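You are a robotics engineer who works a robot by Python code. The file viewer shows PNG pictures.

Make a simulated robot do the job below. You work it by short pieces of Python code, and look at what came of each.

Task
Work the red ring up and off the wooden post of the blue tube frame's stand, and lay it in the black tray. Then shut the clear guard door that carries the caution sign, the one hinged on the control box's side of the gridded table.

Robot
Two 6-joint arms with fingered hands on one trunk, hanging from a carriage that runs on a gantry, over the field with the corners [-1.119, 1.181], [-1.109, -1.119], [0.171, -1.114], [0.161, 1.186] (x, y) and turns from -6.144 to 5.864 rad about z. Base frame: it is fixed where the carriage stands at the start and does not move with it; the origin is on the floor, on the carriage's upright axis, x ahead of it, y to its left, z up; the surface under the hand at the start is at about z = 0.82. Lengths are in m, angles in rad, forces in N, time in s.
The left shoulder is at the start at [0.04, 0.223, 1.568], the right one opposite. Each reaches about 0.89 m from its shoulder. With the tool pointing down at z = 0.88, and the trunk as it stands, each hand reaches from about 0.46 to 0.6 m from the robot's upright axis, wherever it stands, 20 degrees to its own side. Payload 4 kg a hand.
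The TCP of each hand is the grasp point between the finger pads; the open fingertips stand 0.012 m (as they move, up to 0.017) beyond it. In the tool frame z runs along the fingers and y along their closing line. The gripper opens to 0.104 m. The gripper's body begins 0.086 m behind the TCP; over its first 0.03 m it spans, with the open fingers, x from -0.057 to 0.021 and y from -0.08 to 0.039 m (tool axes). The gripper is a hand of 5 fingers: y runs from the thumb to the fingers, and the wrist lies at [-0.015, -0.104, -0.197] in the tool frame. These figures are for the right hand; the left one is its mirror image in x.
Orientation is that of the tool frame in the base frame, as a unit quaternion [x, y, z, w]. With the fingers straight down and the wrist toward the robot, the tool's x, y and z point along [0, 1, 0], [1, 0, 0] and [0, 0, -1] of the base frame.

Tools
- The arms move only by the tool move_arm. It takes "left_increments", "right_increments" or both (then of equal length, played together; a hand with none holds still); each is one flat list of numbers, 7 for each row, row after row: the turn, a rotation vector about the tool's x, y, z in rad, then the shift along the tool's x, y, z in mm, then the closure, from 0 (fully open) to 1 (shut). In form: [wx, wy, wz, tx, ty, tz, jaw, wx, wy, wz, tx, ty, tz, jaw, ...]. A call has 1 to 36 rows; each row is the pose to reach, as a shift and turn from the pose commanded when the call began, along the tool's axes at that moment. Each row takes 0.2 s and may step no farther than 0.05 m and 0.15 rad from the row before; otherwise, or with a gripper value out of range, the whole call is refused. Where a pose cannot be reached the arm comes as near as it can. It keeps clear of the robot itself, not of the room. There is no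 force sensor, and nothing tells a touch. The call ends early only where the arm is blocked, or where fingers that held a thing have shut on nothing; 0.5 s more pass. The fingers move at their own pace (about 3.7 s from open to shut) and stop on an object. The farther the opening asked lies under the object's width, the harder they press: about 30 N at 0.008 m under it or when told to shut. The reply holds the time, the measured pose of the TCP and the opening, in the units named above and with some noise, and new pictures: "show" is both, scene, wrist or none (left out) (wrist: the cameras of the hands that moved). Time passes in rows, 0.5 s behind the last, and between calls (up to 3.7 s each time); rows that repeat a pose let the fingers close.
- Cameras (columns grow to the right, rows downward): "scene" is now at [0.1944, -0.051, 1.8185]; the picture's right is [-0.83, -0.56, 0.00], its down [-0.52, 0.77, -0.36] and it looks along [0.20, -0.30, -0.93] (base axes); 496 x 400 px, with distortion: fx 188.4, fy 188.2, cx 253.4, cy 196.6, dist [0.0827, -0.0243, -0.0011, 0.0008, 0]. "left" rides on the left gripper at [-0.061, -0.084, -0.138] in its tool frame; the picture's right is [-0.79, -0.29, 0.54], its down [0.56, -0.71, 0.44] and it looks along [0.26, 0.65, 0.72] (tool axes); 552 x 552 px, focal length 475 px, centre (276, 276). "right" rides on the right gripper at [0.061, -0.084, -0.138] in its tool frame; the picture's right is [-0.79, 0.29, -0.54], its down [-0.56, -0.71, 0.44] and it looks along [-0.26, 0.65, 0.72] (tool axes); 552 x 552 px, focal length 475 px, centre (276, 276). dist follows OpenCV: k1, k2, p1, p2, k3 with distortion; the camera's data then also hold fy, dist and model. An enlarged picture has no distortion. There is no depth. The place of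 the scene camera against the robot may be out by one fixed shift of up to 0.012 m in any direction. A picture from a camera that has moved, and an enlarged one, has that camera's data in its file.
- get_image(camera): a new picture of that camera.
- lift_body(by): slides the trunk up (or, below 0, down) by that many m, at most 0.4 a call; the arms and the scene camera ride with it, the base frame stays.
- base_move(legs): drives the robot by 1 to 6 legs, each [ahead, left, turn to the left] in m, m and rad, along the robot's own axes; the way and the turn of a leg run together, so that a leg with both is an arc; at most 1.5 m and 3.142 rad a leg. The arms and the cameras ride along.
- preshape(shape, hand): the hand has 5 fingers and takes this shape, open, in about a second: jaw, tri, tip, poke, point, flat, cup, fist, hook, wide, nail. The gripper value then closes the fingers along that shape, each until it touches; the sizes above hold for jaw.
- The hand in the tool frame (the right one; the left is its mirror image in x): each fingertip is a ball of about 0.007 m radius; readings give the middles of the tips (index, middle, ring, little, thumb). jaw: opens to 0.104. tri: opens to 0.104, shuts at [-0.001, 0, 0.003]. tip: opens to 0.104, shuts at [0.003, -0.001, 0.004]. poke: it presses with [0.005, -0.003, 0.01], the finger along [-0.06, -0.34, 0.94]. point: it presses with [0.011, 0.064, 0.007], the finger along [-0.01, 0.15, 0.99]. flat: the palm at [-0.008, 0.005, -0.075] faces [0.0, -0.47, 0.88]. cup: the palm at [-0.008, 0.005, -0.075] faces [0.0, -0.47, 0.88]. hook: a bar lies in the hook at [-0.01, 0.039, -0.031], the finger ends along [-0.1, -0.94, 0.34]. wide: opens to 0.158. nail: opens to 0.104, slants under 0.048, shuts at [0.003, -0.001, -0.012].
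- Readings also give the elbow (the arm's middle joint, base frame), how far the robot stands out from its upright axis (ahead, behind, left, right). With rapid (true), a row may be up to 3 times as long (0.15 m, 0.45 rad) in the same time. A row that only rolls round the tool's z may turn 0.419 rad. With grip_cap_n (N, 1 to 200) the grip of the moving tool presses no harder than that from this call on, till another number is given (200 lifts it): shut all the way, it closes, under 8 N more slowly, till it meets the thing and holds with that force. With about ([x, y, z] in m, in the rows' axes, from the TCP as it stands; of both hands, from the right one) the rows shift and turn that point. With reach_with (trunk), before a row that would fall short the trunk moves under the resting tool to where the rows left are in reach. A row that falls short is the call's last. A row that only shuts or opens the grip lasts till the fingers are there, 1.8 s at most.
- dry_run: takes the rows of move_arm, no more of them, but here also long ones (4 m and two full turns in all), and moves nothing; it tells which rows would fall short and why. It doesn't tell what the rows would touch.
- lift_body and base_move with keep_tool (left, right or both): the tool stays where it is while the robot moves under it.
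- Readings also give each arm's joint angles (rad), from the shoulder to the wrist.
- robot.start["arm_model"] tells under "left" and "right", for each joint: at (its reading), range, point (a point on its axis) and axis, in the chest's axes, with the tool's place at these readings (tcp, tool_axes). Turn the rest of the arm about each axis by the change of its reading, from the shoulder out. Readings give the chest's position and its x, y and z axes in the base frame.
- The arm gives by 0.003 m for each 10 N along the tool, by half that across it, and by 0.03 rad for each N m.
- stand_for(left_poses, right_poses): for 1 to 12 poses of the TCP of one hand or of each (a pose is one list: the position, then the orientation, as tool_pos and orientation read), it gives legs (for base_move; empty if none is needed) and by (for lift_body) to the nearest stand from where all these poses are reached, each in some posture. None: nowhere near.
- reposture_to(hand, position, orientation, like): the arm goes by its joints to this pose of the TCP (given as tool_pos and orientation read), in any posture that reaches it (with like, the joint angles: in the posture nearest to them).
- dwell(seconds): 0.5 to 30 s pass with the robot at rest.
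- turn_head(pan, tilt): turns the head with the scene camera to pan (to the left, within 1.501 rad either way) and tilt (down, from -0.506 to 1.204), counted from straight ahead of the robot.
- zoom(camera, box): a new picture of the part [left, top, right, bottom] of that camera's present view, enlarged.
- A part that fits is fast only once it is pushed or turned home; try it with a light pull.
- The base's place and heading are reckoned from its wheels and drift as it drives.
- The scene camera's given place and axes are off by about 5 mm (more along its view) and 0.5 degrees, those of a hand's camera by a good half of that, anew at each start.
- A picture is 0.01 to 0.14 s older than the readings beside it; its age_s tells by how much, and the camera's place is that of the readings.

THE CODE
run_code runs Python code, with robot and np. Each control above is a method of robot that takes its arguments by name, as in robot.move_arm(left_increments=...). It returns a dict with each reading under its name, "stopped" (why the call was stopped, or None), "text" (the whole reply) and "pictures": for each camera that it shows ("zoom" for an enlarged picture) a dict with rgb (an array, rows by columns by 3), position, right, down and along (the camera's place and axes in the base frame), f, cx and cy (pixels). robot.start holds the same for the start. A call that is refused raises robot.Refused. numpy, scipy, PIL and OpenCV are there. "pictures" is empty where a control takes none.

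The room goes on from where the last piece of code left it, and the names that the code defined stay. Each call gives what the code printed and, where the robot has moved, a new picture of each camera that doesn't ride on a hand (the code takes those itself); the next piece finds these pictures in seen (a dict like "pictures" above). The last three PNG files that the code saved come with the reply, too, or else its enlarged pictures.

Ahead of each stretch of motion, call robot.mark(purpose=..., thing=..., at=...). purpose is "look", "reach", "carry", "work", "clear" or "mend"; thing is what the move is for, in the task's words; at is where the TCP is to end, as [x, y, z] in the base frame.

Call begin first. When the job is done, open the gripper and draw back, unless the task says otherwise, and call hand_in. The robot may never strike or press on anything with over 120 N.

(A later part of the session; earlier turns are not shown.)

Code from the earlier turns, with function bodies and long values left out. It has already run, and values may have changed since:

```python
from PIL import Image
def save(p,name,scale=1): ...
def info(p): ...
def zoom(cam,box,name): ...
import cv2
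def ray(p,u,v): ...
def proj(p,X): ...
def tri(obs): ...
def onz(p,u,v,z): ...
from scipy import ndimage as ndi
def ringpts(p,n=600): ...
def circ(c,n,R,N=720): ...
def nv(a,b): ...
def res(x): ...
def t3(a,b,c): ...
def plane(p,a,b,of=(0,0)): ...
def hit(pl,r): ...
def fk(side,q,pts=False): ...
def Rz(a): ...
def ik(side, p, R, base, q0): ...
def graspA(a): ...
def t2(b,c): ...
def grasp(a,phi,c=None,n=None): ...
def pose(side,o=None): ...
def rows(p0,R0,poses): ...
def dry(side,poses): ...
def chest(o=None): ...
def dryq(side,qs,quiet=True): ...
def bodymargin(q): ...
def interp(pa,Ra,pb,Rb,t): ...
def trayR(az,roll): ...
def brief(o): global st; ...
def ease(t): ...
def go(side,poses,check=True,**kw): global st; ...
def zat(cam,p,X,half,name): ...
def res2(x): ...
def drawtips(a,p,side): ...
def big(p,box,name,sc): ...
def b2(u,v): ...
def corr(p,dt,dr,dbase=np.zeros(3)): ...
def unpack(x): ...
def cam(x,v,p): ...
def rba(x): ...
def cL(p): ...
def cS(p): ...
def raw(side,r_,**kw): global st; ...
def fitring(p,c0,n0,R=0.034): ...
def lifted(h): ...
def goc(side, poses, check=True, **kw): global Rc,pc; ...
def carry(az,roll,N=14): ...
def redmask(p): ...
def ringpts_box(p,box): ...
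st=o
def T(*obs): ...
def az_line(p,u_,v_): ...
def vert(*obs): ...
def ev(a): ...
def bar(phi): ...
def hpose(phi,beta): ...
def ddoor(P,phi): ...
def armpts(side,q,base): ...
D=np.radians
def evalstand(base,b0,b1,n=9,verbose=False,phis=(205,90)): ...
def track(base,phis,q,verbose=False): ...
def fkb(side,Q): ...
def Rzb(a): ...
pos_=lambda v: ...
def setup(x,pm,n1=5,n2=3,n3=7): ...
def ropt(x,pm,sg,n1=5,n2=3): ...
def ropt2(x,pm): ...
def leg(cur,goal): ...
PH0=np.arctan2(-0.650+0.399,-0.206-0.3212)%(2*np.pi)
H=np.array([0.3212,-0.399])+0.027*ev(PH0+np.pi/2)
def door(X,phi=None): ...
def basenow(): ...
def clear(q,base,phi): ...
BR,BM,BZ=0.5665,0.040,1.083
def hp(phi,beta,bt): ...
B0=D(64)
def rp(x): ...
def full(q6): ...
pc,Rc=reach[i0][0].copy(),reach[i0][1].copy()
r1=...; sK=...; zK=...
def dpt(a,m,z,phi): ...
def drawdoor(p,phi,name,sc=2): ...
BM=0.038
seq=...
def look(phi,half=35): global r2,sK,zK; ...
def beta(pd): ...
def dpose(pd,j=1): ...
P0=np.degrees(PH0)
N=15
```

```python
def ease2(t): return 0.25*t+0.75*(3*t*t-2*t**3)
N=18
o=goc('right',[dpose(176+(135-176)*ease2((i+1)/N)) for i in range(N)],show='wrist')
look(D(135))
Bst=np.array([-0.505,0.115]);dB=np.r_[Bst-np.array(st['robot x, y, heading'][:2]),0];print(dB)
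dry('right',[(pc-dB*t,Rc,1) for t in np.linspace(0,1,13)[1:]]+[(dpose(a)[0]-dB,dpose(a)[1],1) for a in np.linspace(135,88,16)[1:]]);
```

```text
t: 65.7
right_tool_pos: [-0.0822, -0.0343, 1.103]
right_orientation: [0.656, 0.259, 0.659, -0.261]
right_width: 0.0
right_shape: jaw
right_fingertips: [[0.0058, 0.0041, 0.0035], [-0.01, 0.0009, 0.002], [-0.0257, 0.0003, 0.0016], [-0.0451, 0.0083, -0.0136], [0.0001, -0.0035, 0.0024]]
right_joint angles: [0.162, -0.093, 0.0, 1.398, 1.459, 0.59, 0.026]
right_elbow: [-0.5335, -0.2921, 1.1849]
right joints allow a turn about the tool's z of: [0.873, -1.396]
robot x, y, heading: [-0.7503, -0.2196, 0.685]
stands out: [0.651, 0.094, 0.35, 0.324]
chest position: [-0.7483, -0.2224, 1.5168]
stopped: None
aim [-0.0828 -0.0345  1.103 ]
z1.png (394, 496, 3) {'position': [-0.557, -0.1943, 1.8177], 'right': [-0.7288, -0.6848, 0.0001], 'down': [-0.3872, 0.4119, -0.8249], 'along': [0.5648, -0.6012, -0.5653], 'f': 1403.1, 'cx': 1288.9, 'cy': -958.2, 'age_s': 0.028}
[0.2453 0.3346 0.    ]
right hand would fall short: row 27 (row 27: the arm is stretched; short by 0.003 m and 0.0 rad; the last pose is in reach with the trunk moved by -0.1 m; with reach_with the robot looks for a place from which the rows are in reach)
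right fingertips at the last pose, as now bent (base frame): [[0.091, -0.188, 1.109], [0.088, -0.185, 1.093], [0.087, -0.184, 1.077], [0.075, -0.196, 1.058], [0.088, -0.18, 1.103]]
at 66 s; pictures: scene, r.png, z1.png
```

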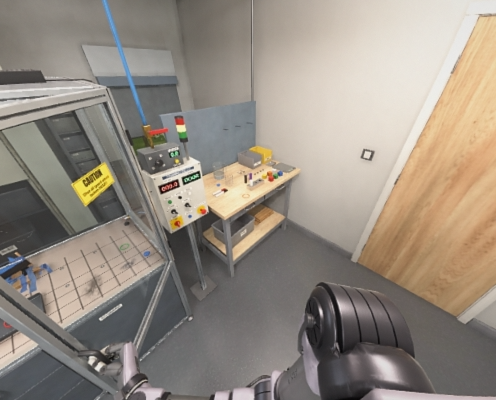

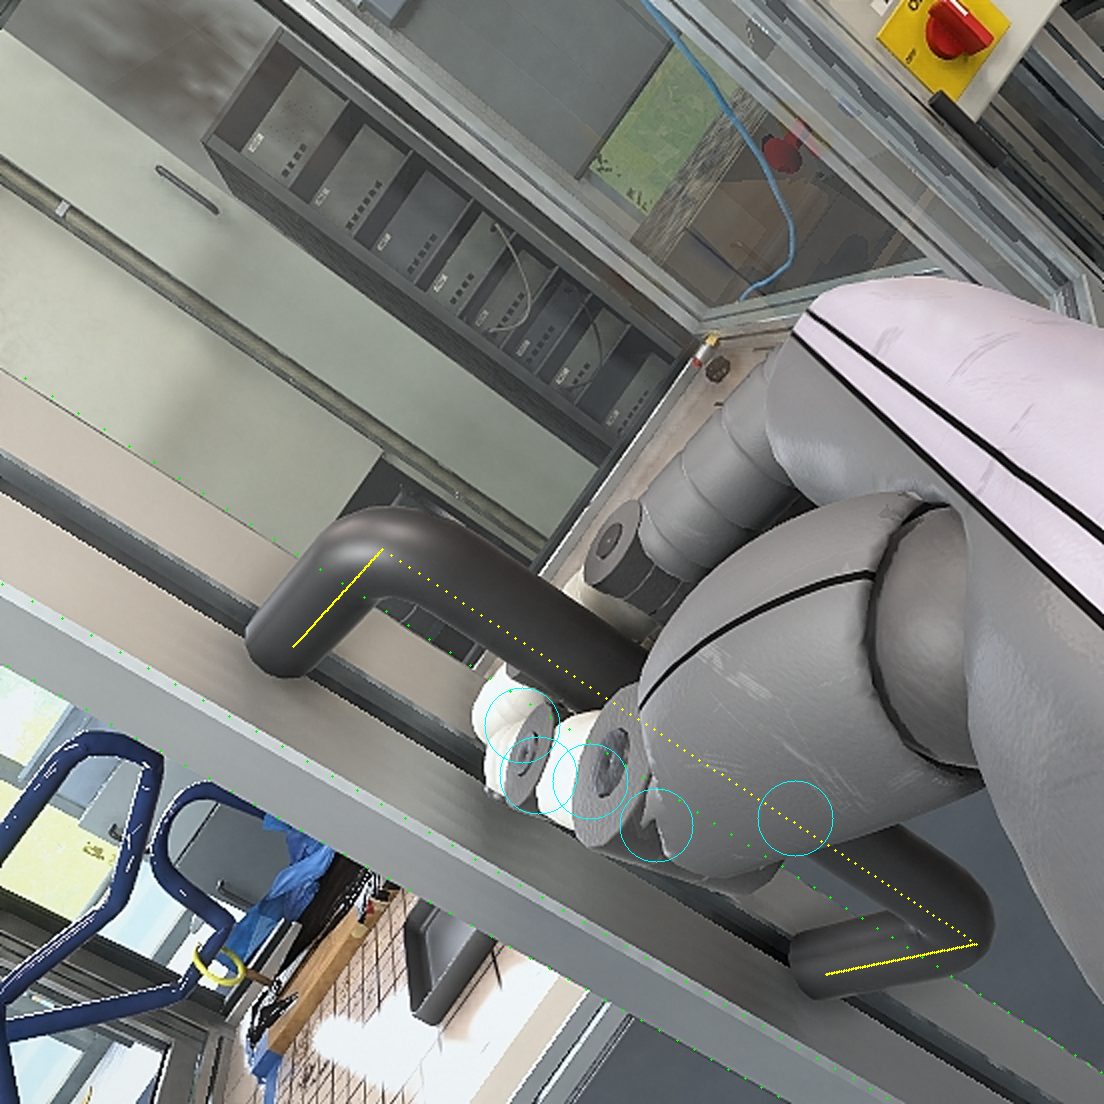

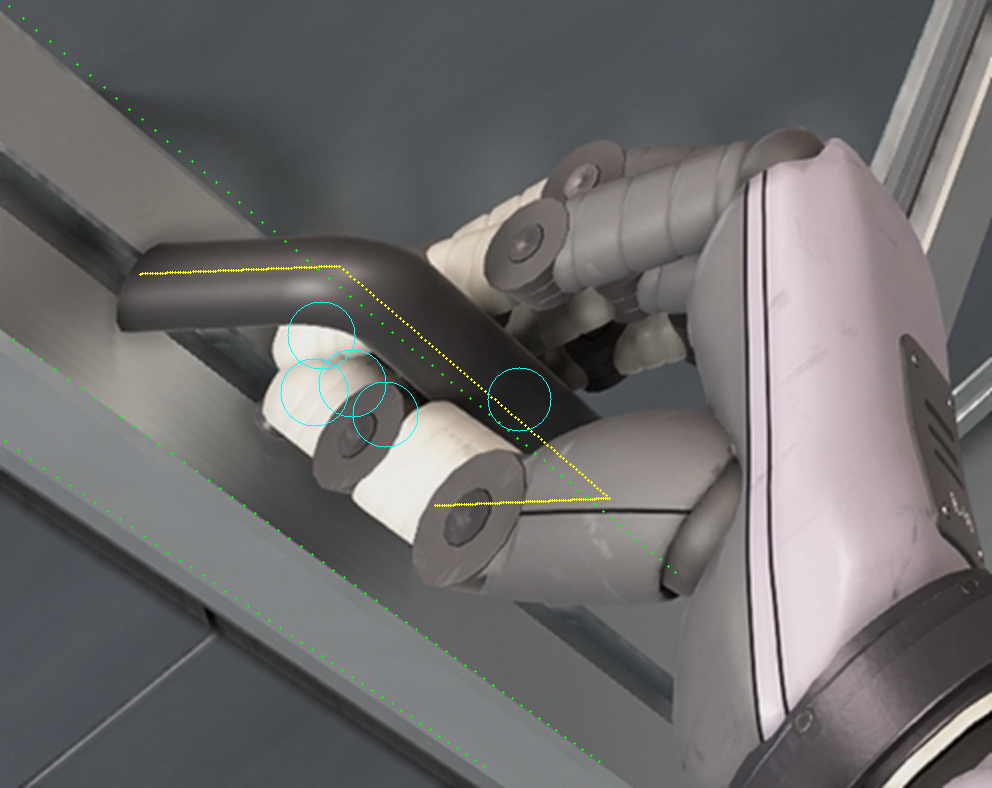

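```python
qRn=np.array(st['right_joint angles'])
for Bst in ([-0.48,0.11],[-0.475,0.085],[-0.47,0.05],[-0.465,0.02]):
    dB=np.r_[np.array(Bst)-np.array(st['robot x, y, heading'][:2]),0];q=qRn;b0=np.array(basenow())
    for t in (.25,.5,.75,1): q,e=ik('right',pc,Rc,b0+np.r_[dB[:2]*t,0,0],q)
    q1=q
    for a in np.linspace(135,89,8): q,e=ik('right',*dpose(a)[:2],b0+np.r_[dB[:2],0,0],q)
    print(Bst,np.linalg.norm(dB),np.round(q1,2),np.round(q,2),round(e,4))
    dry('right',[(pc-dB*t,Rc,1) for t in np.linspace(0,1.04,13)[1:]]+[(dpose(a)[0]-dB,dpose(a)[1],1) for a in np.linspace(135,88,16)[1:]]);
```

```text
[-0.48, 0.11] 0.426260776989861 [-0.98  0.06  0.    2.09  1.05  0.75  0.71] [0.51 0.11 0.   0.87 1.57 1.06 0.21] 0.0
every row is in reach
right fingertips at the last pose, as now bent (base frame): [[0.066, -0.183, 1.109], [0.064, -0.18, 1.093], [0.062, -0.179, 1.077], [0.05, -0.191, 1.058], [0.063, -0.175, 1.103]]
[-0.475, 0.085] 0.4105742929117701 [-0.95 -0.04  0.    2.09  0.96  0.69  0.71] [0.57 0.07 0.   0.78 1.51 1.08 0.25] 0.0
every row is in reach
right fingertips at the last pose, as now bent (base frame): [[0.061, -0.158, 1.109], [0.059, -0.155, 1.093], [0.057, -0.154, 1.077], [0.045, -0.166, 1.058], [0.058, -0.15, 1.103]]
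[-0.47, 0.05] 0.3889116223514026 [-0.9  -0.18  0.    2.08  0.82  0.62  0.73] [0.74 0.01 0.   0.47 1.41 1.14 0.4 ] 0.0
right hand would fall short: row 10, 11, 12, 13, 14, 15, 16, 27 (row 10: the arm would meet the robot's body; short by 0.018 m and 0.0 rad; the last pose is in reach with the trunk moved by -0.1 m; with reach_with the robot looks for a place from which the rows are in reach)
right fingertips at the last pose, as now bent (base frame): [[0.056, -0.123, 1.109], [0.054, -0.12, 1.093], [0.052, -0.119, 1.077], [0.04, -0.131, 1.058], [0.053, -0.115, 1.103]]
[-0.465, 0.02] 0.37256442395913214 [-0.86 -0.3   0.    2.05  0.66  0.58  0.78] [ 0.8  -0.03  0.    0.38  1.39  1.16  0.42] 0.0075
right hand would fall short: row 8, 9, 10, 11, 12, 13, 14, 15, 16, 17, 18, 19, 20, 27 (row 8: the arm would meet the robot's body; short by 0.03 m and 0.0 rad; the last pose is in reach with the trunk moved by -0.15 m; with reach_with the robot looks for a place from which the rows are in reach)
right fingertips at the last pose, as now bent (base frame): [[0.051, -0.093, 1.109], [0.049, -0.09, 1.093], [0.048, -0.089, 1.077], [0.035, -0.101, 1.058], [0.048, -0.085, 1.103]]
at 66 s; pictures: scene
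```

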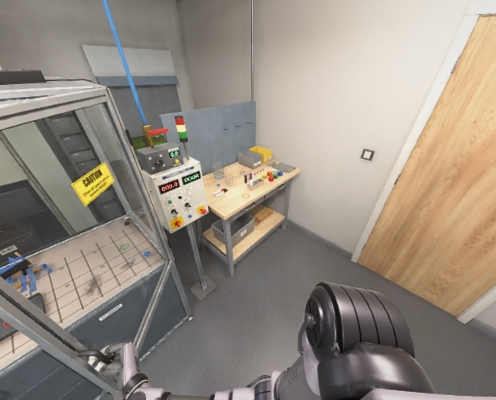

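```python
o=robot.turn_head(pan=-0.85,tilt=0.65);st=o
cur=np.array(st['robot x, y, heading']);L=leg(cur,[-0.485,0.115,cur[2]]);print(L)
o=robot.base_move(legs=[L],keep_tool='right');brief(o)
look(D(135))
```

```text
[0.4171457628468742, 0.09127246320166543, 0.0]
t: 76.2
left_tool_pos: [-0.2492, 0.6601, 1.2538]
left_orientation: [0.283, 0.958, -0.034, -0.01]
left_width: 0.0505
left_fingertips: [[-0.0087, 0.033, 0.004], [0.0103, 0.0335, 0.0045], [0.0262, -0.0067, -0.0552], [0.0422, -0.0109, -0.0622], [-0.0001, -0.0338, 0.0033]]
left_joint angles: [0.494, -0.065, 0.0, 1.976, -0.248, -1.906, 0.182]
left_elbow: [-0.4293, 0.4102, 1.2293]
right_tool_pos: [-0.0826, -0.0372, 1.1035]
right_orientation: [0.658, 0.256, 0.659, -0.259]
right_width: 0.0
right_fingertips: [[0.0059, 0.0032, 0.0037], [-0.0096, 0.0007, 0.0028], [-0.0257, 0.0003, 0.0016], [-0.0451, 0.0083, -0.0136], [-0.0012, -0.0017, 0.0009]]
right_joint angles: [-0.976, 0.082, 0.0, 2.093, 1.073, 0.754, 0.7]
right_elbow: [-0.4983, -0.2302, 1.2993]
trunk travel left (down, up): [-0.69, 0.11]
robot x, y, heading: [-0.4849, 0.1113, 0.68]
stands out: [0.591, 0.295, 0.351, 0.413]
chest position: [-0.4827, 0.1095, 1.5172]
head pan, tilt: [-0.848, 0.651]
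stopped: None
z1.png (394, 496, 3) {'position': [-0.26, 0.1935, 1.8127], 'right': [-0.1693, -0.9856, -0.0002], 'down': [-0.5973, 0.1028, -0.7954], 'along': [0.7839, -0.1346, -0.6061], 'f': 1386.4, 'cx': -234.8, 'cy': -844.9, 'age_s': 0.031}
at 76 s; pictures: scene, r.png, z1.png
```

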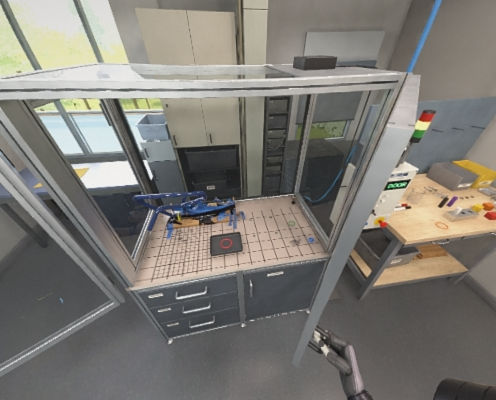

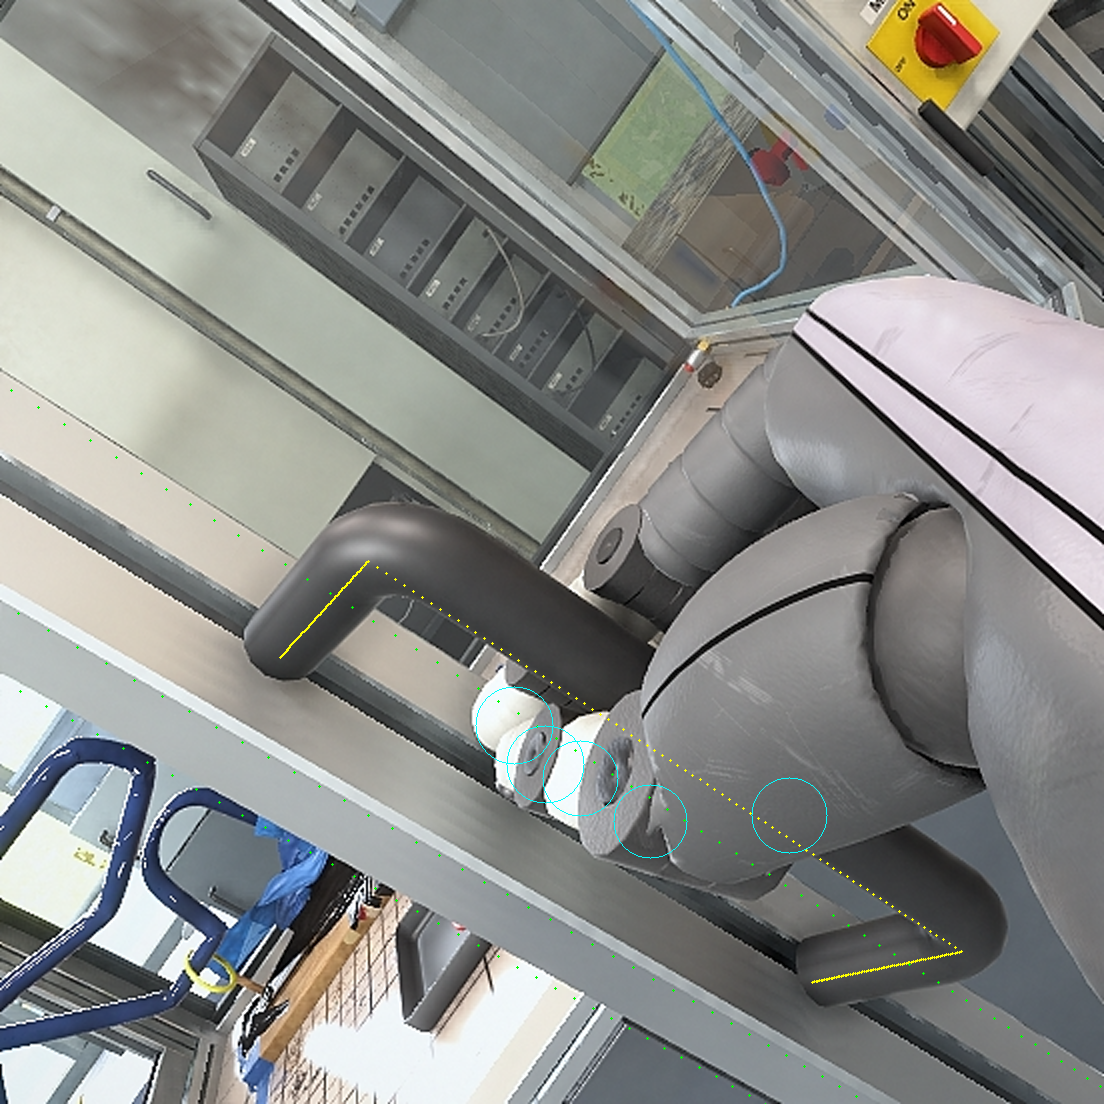

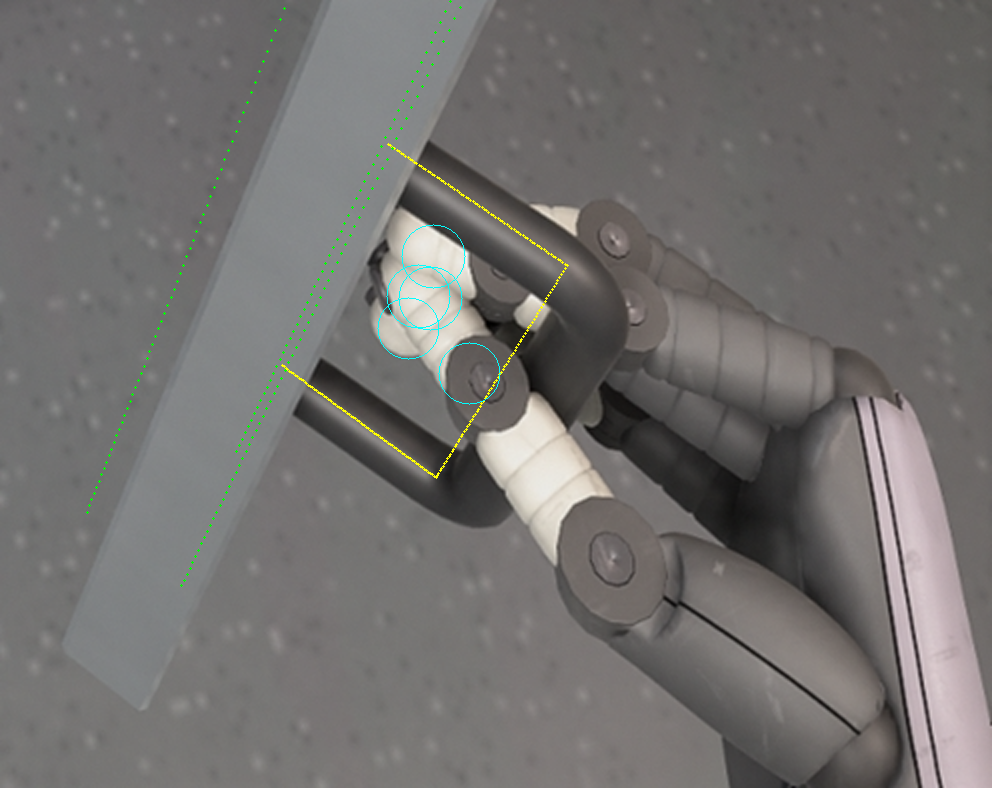

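```python
zL1=zat('scene',sK,[0.365,-0.33,0.82],30,'z1.png');zL2=zat('scene',sK,[0.42,0.2,0.82],35,'z2.png');zL3=zat('scene',sK,[0.36,-0.38,1.70],30,'z3.png')
for p,nm in ((zL1,'z1.png'),(zL2,'z2.png'),(zL3,'z3.png')):
    a=cv2.resize(p['rgb'],None,fx=2,fy=2,interpolation=cv2.INTER_CUBIC)
    for Z in (np.linspace([0.3645,-0.424,0.82],[0.3645,0.7,0.82],200),np.linspace([0.3655,-0.3843,0.82],[0.3655,-0.3843,1.735],150),np.linspace(np.r_[H,0.8],np.r_[H,1.735],150)):
        for q in (proj(cS(p),Z)+.5)*2-.5:
            if abs(q).max()<5000: cv2.circle(a,tuple(int(round(k)) for k in q),1,(0,255,0),-1)
    Image.fromarray(a).save(nm)
```

```text
z1.png (394, 496, 3) {'position': [-0.26, 0.1935, 1.8127], 'right': [-0.1693, -0.9856, -0.0002], 'down': [-0.5973, 0.1028, -0.7954], 'along': [0.7839, -0.1346, -0.6061], 'f': 1565.6, 'cx': -302.2, 'cy': -288.5, 'age_s': 0.031}
z2.png (394, 496, 3) {'position': [-0.26, 0.1935, 1.8127], 'right': [-0.1693, -0.9856, -0.0002], 'down': [-0.5973, 0.1028, -0.7954], 'along': [0.7839, -0.1346, -0.6061], 'f': 1331.1, 'cx': 390.5, 'cy': -248.7, 'age_s': 0.031}
z3.png (394, 496, 3) {'position': [-0.26, 0.1935, 1.8127], 'right': [-0.1693, -0.9856, -0.0002], 'down': [-0.5973, 0.1028, -0.7954], 'along': [0.7839, -0.1346, -0.6061], 'f': 1606.0, 'cx': -918.6, 'cy': 1066.6, 'age_s': 0.031}
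at 76 s; pictures: z1.png, z2.png, z3.png
```

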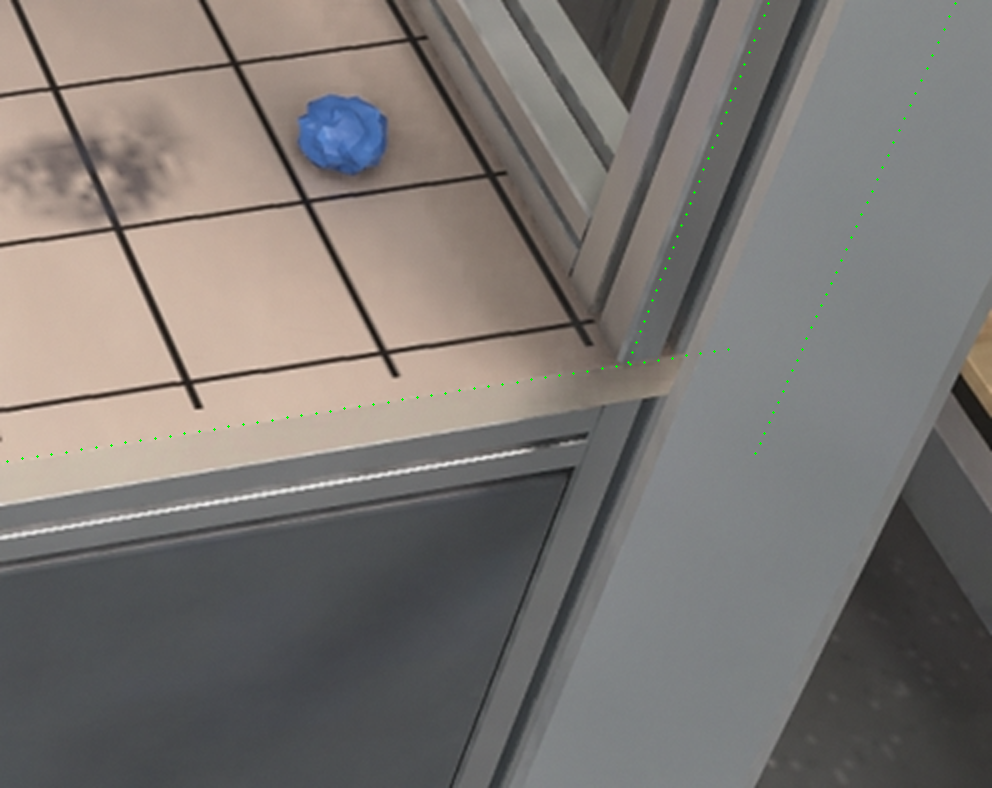

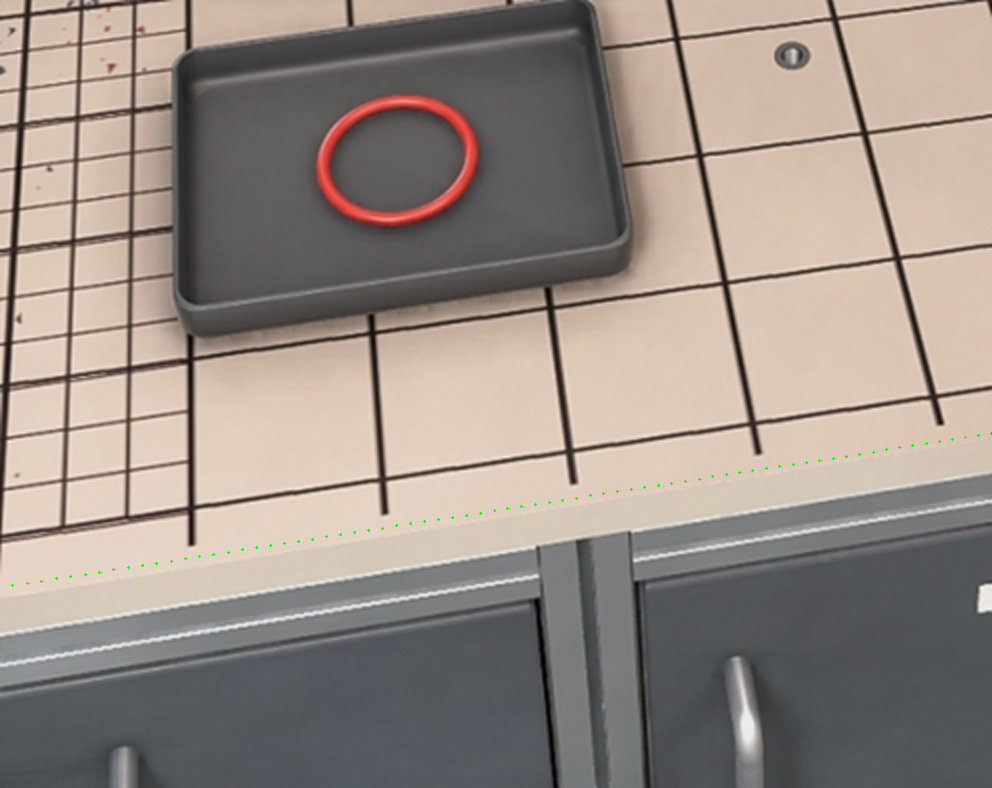

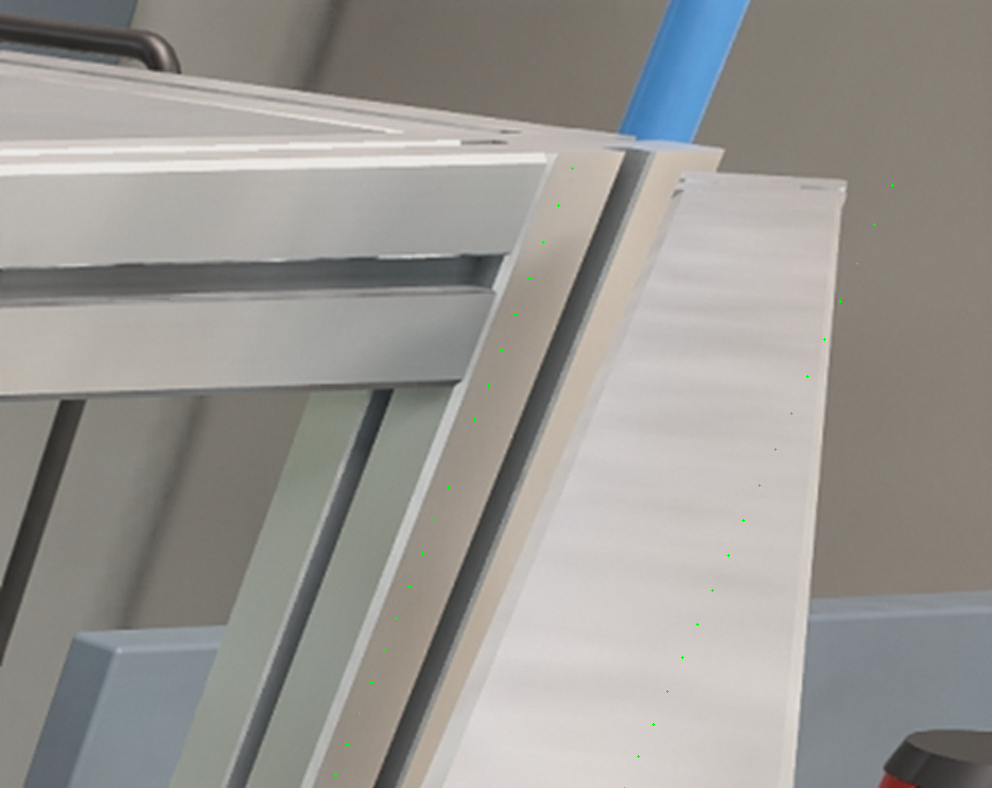

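```python
print('free outer corner',door(onz(cS(zK),71.5,354,0.798),D(135.6)))
H=H+[0,0.003]
pc,Rc=pose('right');pc=pc*0.6+0.4*np.array([-0.0828,-0.0345,1.103]);Rc=Rz(-0.005)@dpose(135)[1]
N=25
def ease3(t): return np.interp(t,np.linspace(0,1,101),np.r_[0,np.cumsum(vv)]/vv.sum())
tt_=(np.arange(100)+.5)/100;vv=np.interp(tt_,[0,0.15,0.55,0.9,1],[0.15,1,1,0.2,0.12])
o=goc('right',[dpose(135+(90-135)*ease3((i+1)/N)) for i in range(N)],show='wrist')
look(D(90),25)
zM1=zat('scene',sK,[0.35,0.15,1.72],20,'z2.png');save(zM1,'z2.png',2)
```

```text
free outer corner [ 0.5848 -0.0013  0.798 ]
t: 81.6
right_tool_pos: [0.314, 0.1523, 1.1038]
right_orientation: [0.7, 0.081, 0.705, -0.083]
right_width: 0.0
right_shape: jaw
right_fingertips: [[0.0054, 0.0051, 0.0053], [-0.01, 0.002, 0.003], [-0.0257, 0.0003, 0.0016], [-0.0451, 0.0083, -0.0136], [-0.0011, -0.0011, 0.0007]]
right_joint angles: [0.48, 0.106, 0.0, 0.932, 1.569, 1.035, 0.188]
right_elbow: [-0.1457, 0.0473, 1.2272]
right joints allow a turn about the tool's z of: [1.222, -0.349]
robot x, y, heading: [-0.4848, 0.1113, 0.68]
stands out: [0.661, 0.094, 0.35, 0.496]
chest position: [-0.4822, 0.109, 1.5172]
stopped: None
aim [0.3126 0.1533 1.103 ]
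z1.png (394, 496, 3) {'position': [-0.2596, 0.1932, 1.8128], 'right': [-0.1694, -0.9855, 0.0004], 'down': [-0.5968, 0.1022, -0.7959], 'along': [0.7843, -0.1351, -0.6055], 'f': 1836.8, 'cx': 348.8, 'cy': -305.1, 'age_s': 0.024}
z2.png (394, 496, 3) {'position': [-0.2596, 0.1932, 1.8128], 'right': [-0.1694, -0.9855, 0.0004], 'down': [-0.5968, 0.1022, -0.7959], 'along': [0.7843, -0.1351, -0.6055], 'f': 2385.9, 'cx': 526.1, 'cy': 1501.0, 'age_s': 0.024}
at 82 s; pictures: scene, r.png, z1.png, z2.png
```

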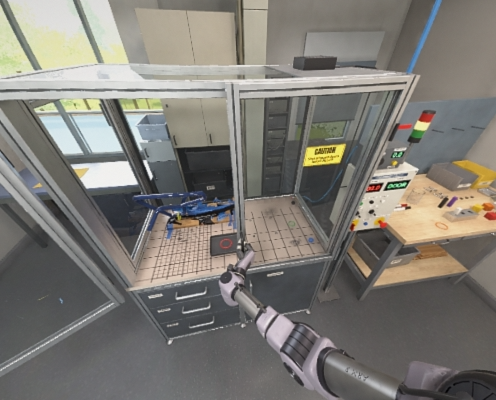

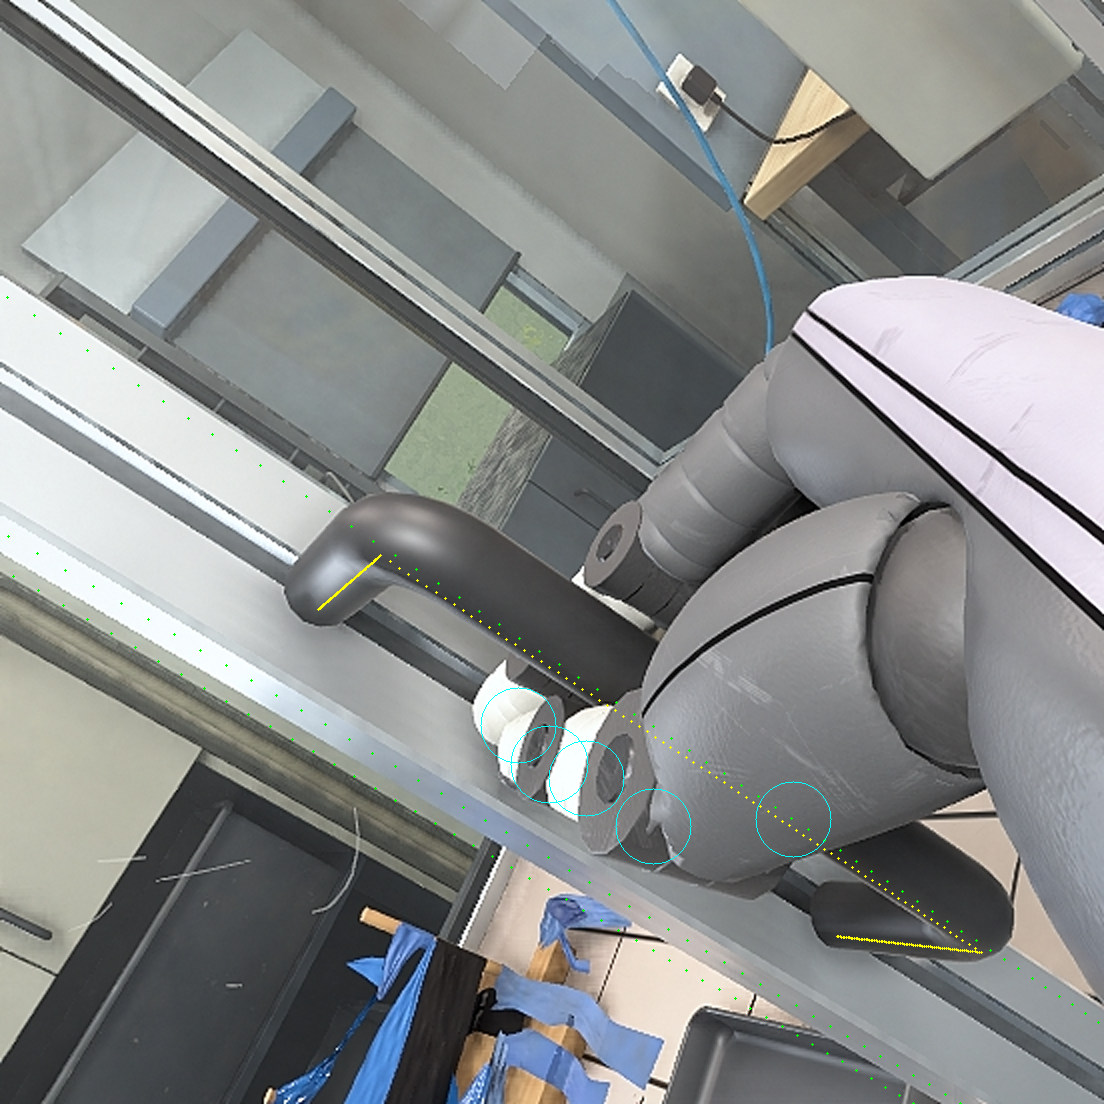

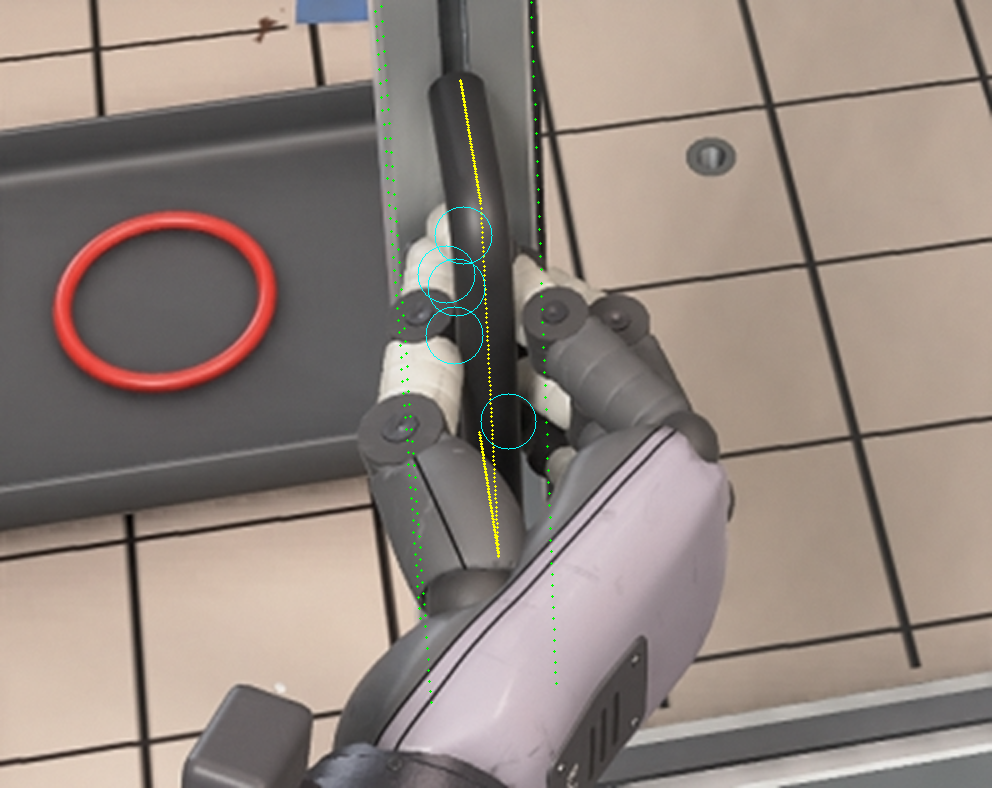

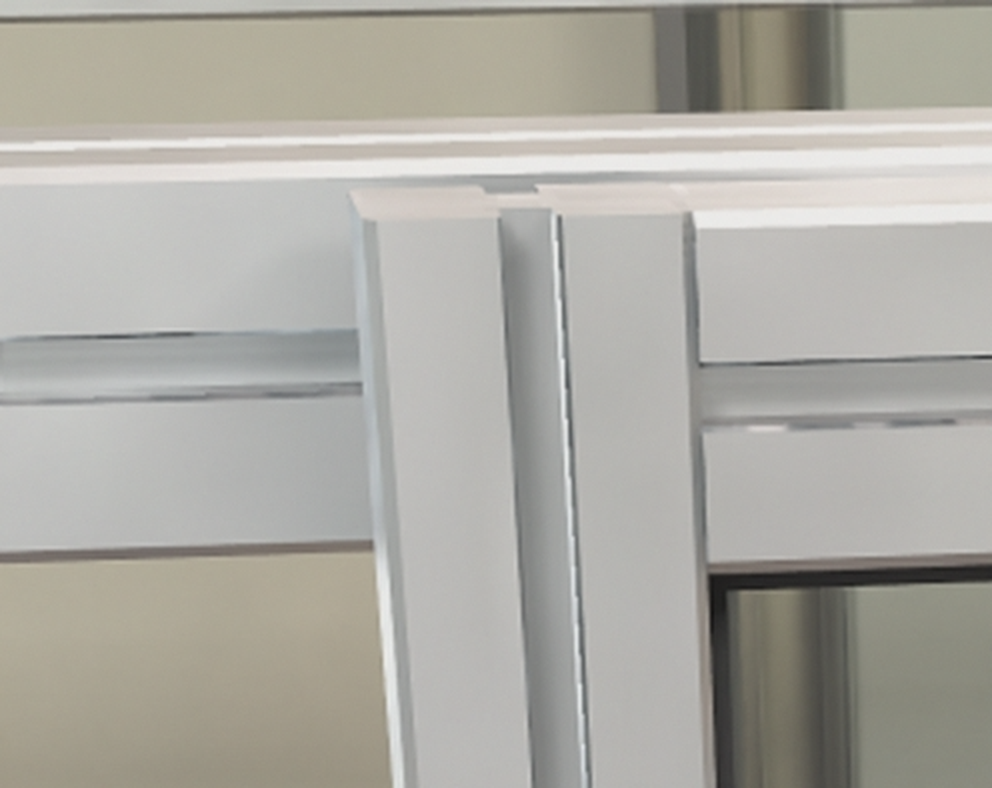

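```python
def ortho(p,z,x0,x1,y0,y1,res=0.0005):
    xs=np.arange(x1,x0,-res);ys=np.arange(y1,y0,-res);Y,X_=np.meshgrid(ys,xs)
    uv=proj(p,np.stack([X_.ravel(),Y.ravel(),np.full(X_.size,z)],1)).astype(np.float32)
    return cv2.remap(p['rgb'],uv[:,0].reshape(X_.shape),uv[:,1].reshape(X_.shape),cv2.INTER_CUBIC),xs,ys
def railview():
    sK=robot.get_image(camera='scene')['pictures']['scene']
    zN=zat('scene',sK,[0.35,-0.14,0.82],52,'z1.png');save(zN,'z1.png',2)
    im,xs,ys=ortho(cS(zN),0.833,0.26,0.42,-0.43,0.17);Image.fromarray(im).resize((1200,960),Image.BICUBIC).save('z2.png')
    g=im.astype(float).mean(2)
    for y_ in (0.04,-0.05,-0.14,-0.26,-0.33):
        j=np.argmin(abs(ys-y_));pr=ndi.gaussian_filter1d(np.median(g[:,j-25:j+25],1),2,order=1)
        pk=[i for i in range(1,len(pr)-1) if abs(pr[i])>4 and abs(pr[i])>=abs(pr[i-1]) and abs(pr[i])>abs(pr[i+1])]
        print(y_,[(round(float(xs[i]),4),int(pr[i])) for i in pk])
railview()
```

```text
z1.png (394, 496, 3) {'position': [-0.2596, 0.1932, 1.8128], 'right': [-0.1694, -0.9855, 0.0004], 'down': [-0.5968, 0.1022, -0.7959], 'along': [0.7843, -0.1351, -0.6055], 'f': 912.8, 'cx': 69.7, 'cy': -116.2, 'age_s': 0.024}
0.04 [(0.379, -16), (0.376, 16), (0.358, 8), (0.353, -15), (0.344, -5), (0.341, 20), (0.335, 10), (0.332, -21), (0.3125, -9)]
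-0.05 [(0.3785, -20), (0.376, 19), (0.354, -9), (0.3445, -6), (0.342, 16), (0.336, 12), (0.333, -19), (0.3135, -8), (0.2915, 27), (0.289, -14), (0.2835, 16), (0.2805, -27)]
-0.14 [(0.3785, -19), (0.3755, 18), (0.355, -6), (0.3455, -5), (0.343, 11), (0.337, 16), (0.334, -19), (0.3145, -7)]
-0.26 [(0.378, -18), (0.3755, 17), (0.3565, -5), (0.347, -6), (0.3445, 11), (0.3385, 17), (0.3355, -20), (0.316, -6)]
-0.33 [(0.378, -15), (0.375, 14), (0.3575, -5), (0.348, -5), (0.3455, 11), (0.3395, 17), (0.3365, -21), (0.3165, -6), (0.274, -4)]
at 82 s; pictures: z1.png, z2.png
```

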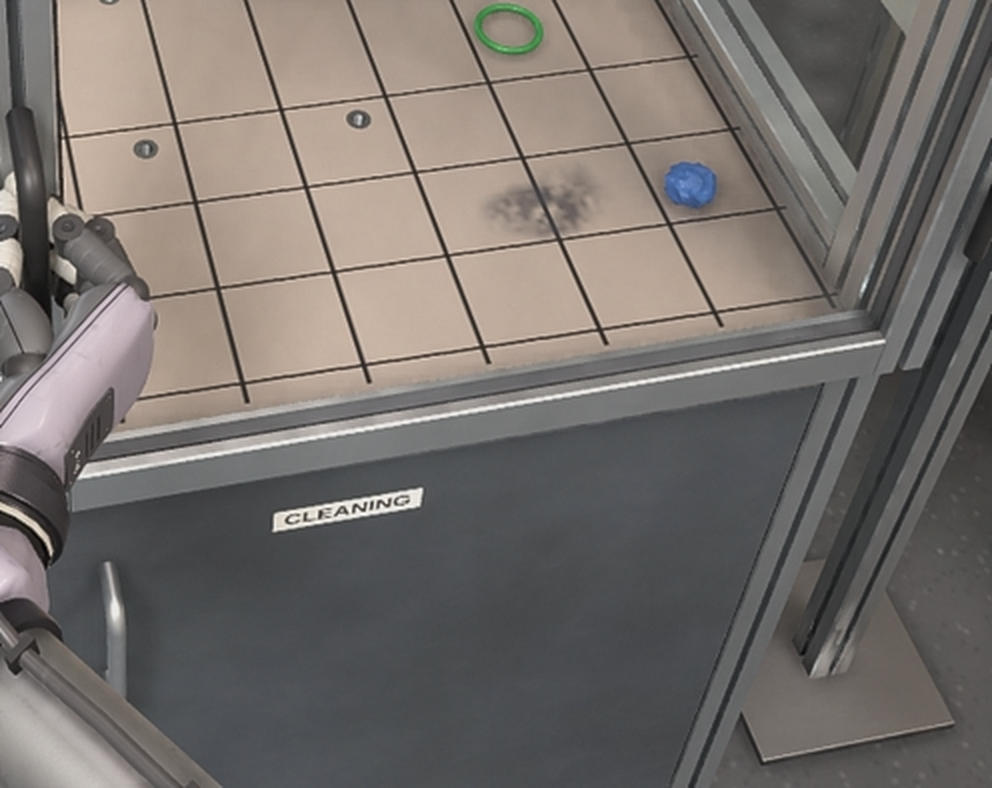

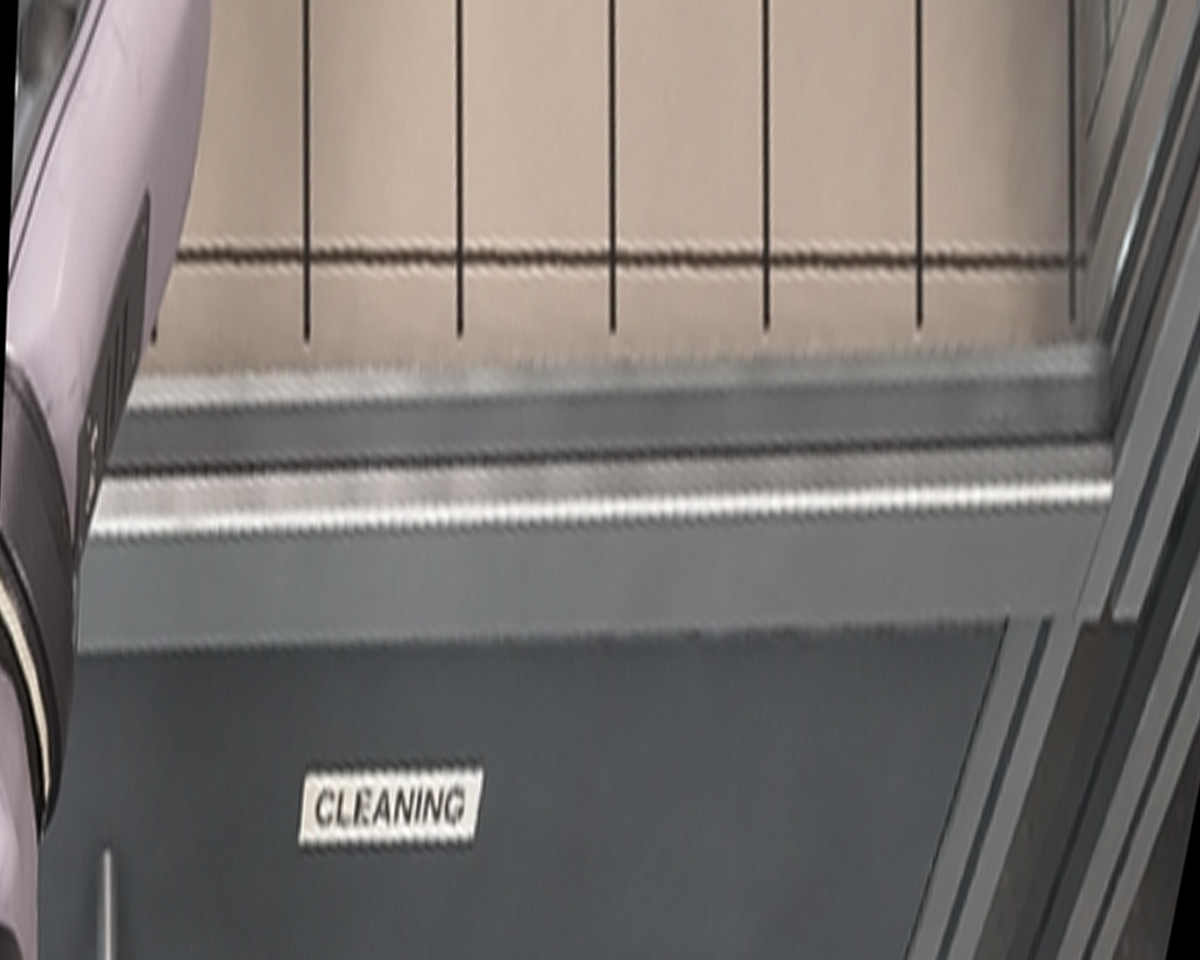

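```python
o=goc('right',[dpose(a) for a in (89.7,89.4,89.1,88.85,88.7)],show='wrist')
save(o['pictures']['right'],'r.png',1.5)
railview()
```

```text
t: 83.0
right_tool_pos: [0.319, 0.1506, 1.1047]
right_orientation: [0.702, 0.069, 0.705, -0.071]
right_width: 0.0
right_shape: jaw
right_fingertips: [[0.0052, 0.0018, 0.0037], [-0.01, 0.002, 0.003], [-0.0257, 0.0003, 0.0016], [-0.0451, 0.0083, -0.0136], [-0.0012, -0.0022, 0.0018]]
right_joint angles: [0.534, 0.103, 0.0, 0.843, 1.552, 1.068, 0.225]
right_elbow: [-0.1331, 0.0596, 1.2363]
right joints allow a turn about the tool's z of: [1.222, -0.175]
robot x, y, heading: [-0.485, 0.1113, 0.68]
stands out: [0.664, 0.094, 0.351, 0.498]
chest position: [-0.4838, 0.1106, 1.5173]
stopped: None
aim [0.3257 0.1536 1.103 ]
z1.png (394, 496, 3) {'position': [-0.2606, 0.1932, 1.8124], 'right': [-0.1694, -0.9855, 0.0008], 'down': [-0.5984, 0.1022, -0.7947], 'along': [0.7831, -0.1351, -0.6071], 'f': 904.2, 'cx': 71.4, 'cy': -110.9, 'age_s': 0.027}
0.04 [(0.379, -16), (0.3765, 16), (0.36, 8), (0.3555, -14), (0.346, -5), (0.3435, 21), (0.3375, 8), (0.3345, -20), (0.3145, -8)]
-0.05 [(0.379, -20), (0.376, 19), (0.356, -11), (0.3465, -5), (0.344, 17), (0.338, 10), (0.335, -19), (0.315, -5), (0.2915, 26), (0.2885, -12), (0.2835, 15), (0.2805, -27)]
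-0.14 [(0.3785, -19), (0.376, 18), (0.3565, -6), (0.347, -5), (0.3445, 11), (0.3385, 16), (0.3355, -20), (0.315, -5)]
-0.26 [(0.3785, -18), (0.3755, 17), (0.3625, -4), (0.3575, -5), (0.348, -6), (0.3455, 11), (0.3395, 17), (0.3365, -20), (0.3165, -6)]
-0.33 [(0.378, -15), (0.3755, 15), (0.358, -6), (0.3485, -5), (0.346, 11), (0.34, 18), (0.337, -21), (0.317, -5)]
at 83 s; pictures: scene, r.png, z1.png, z2.png
```

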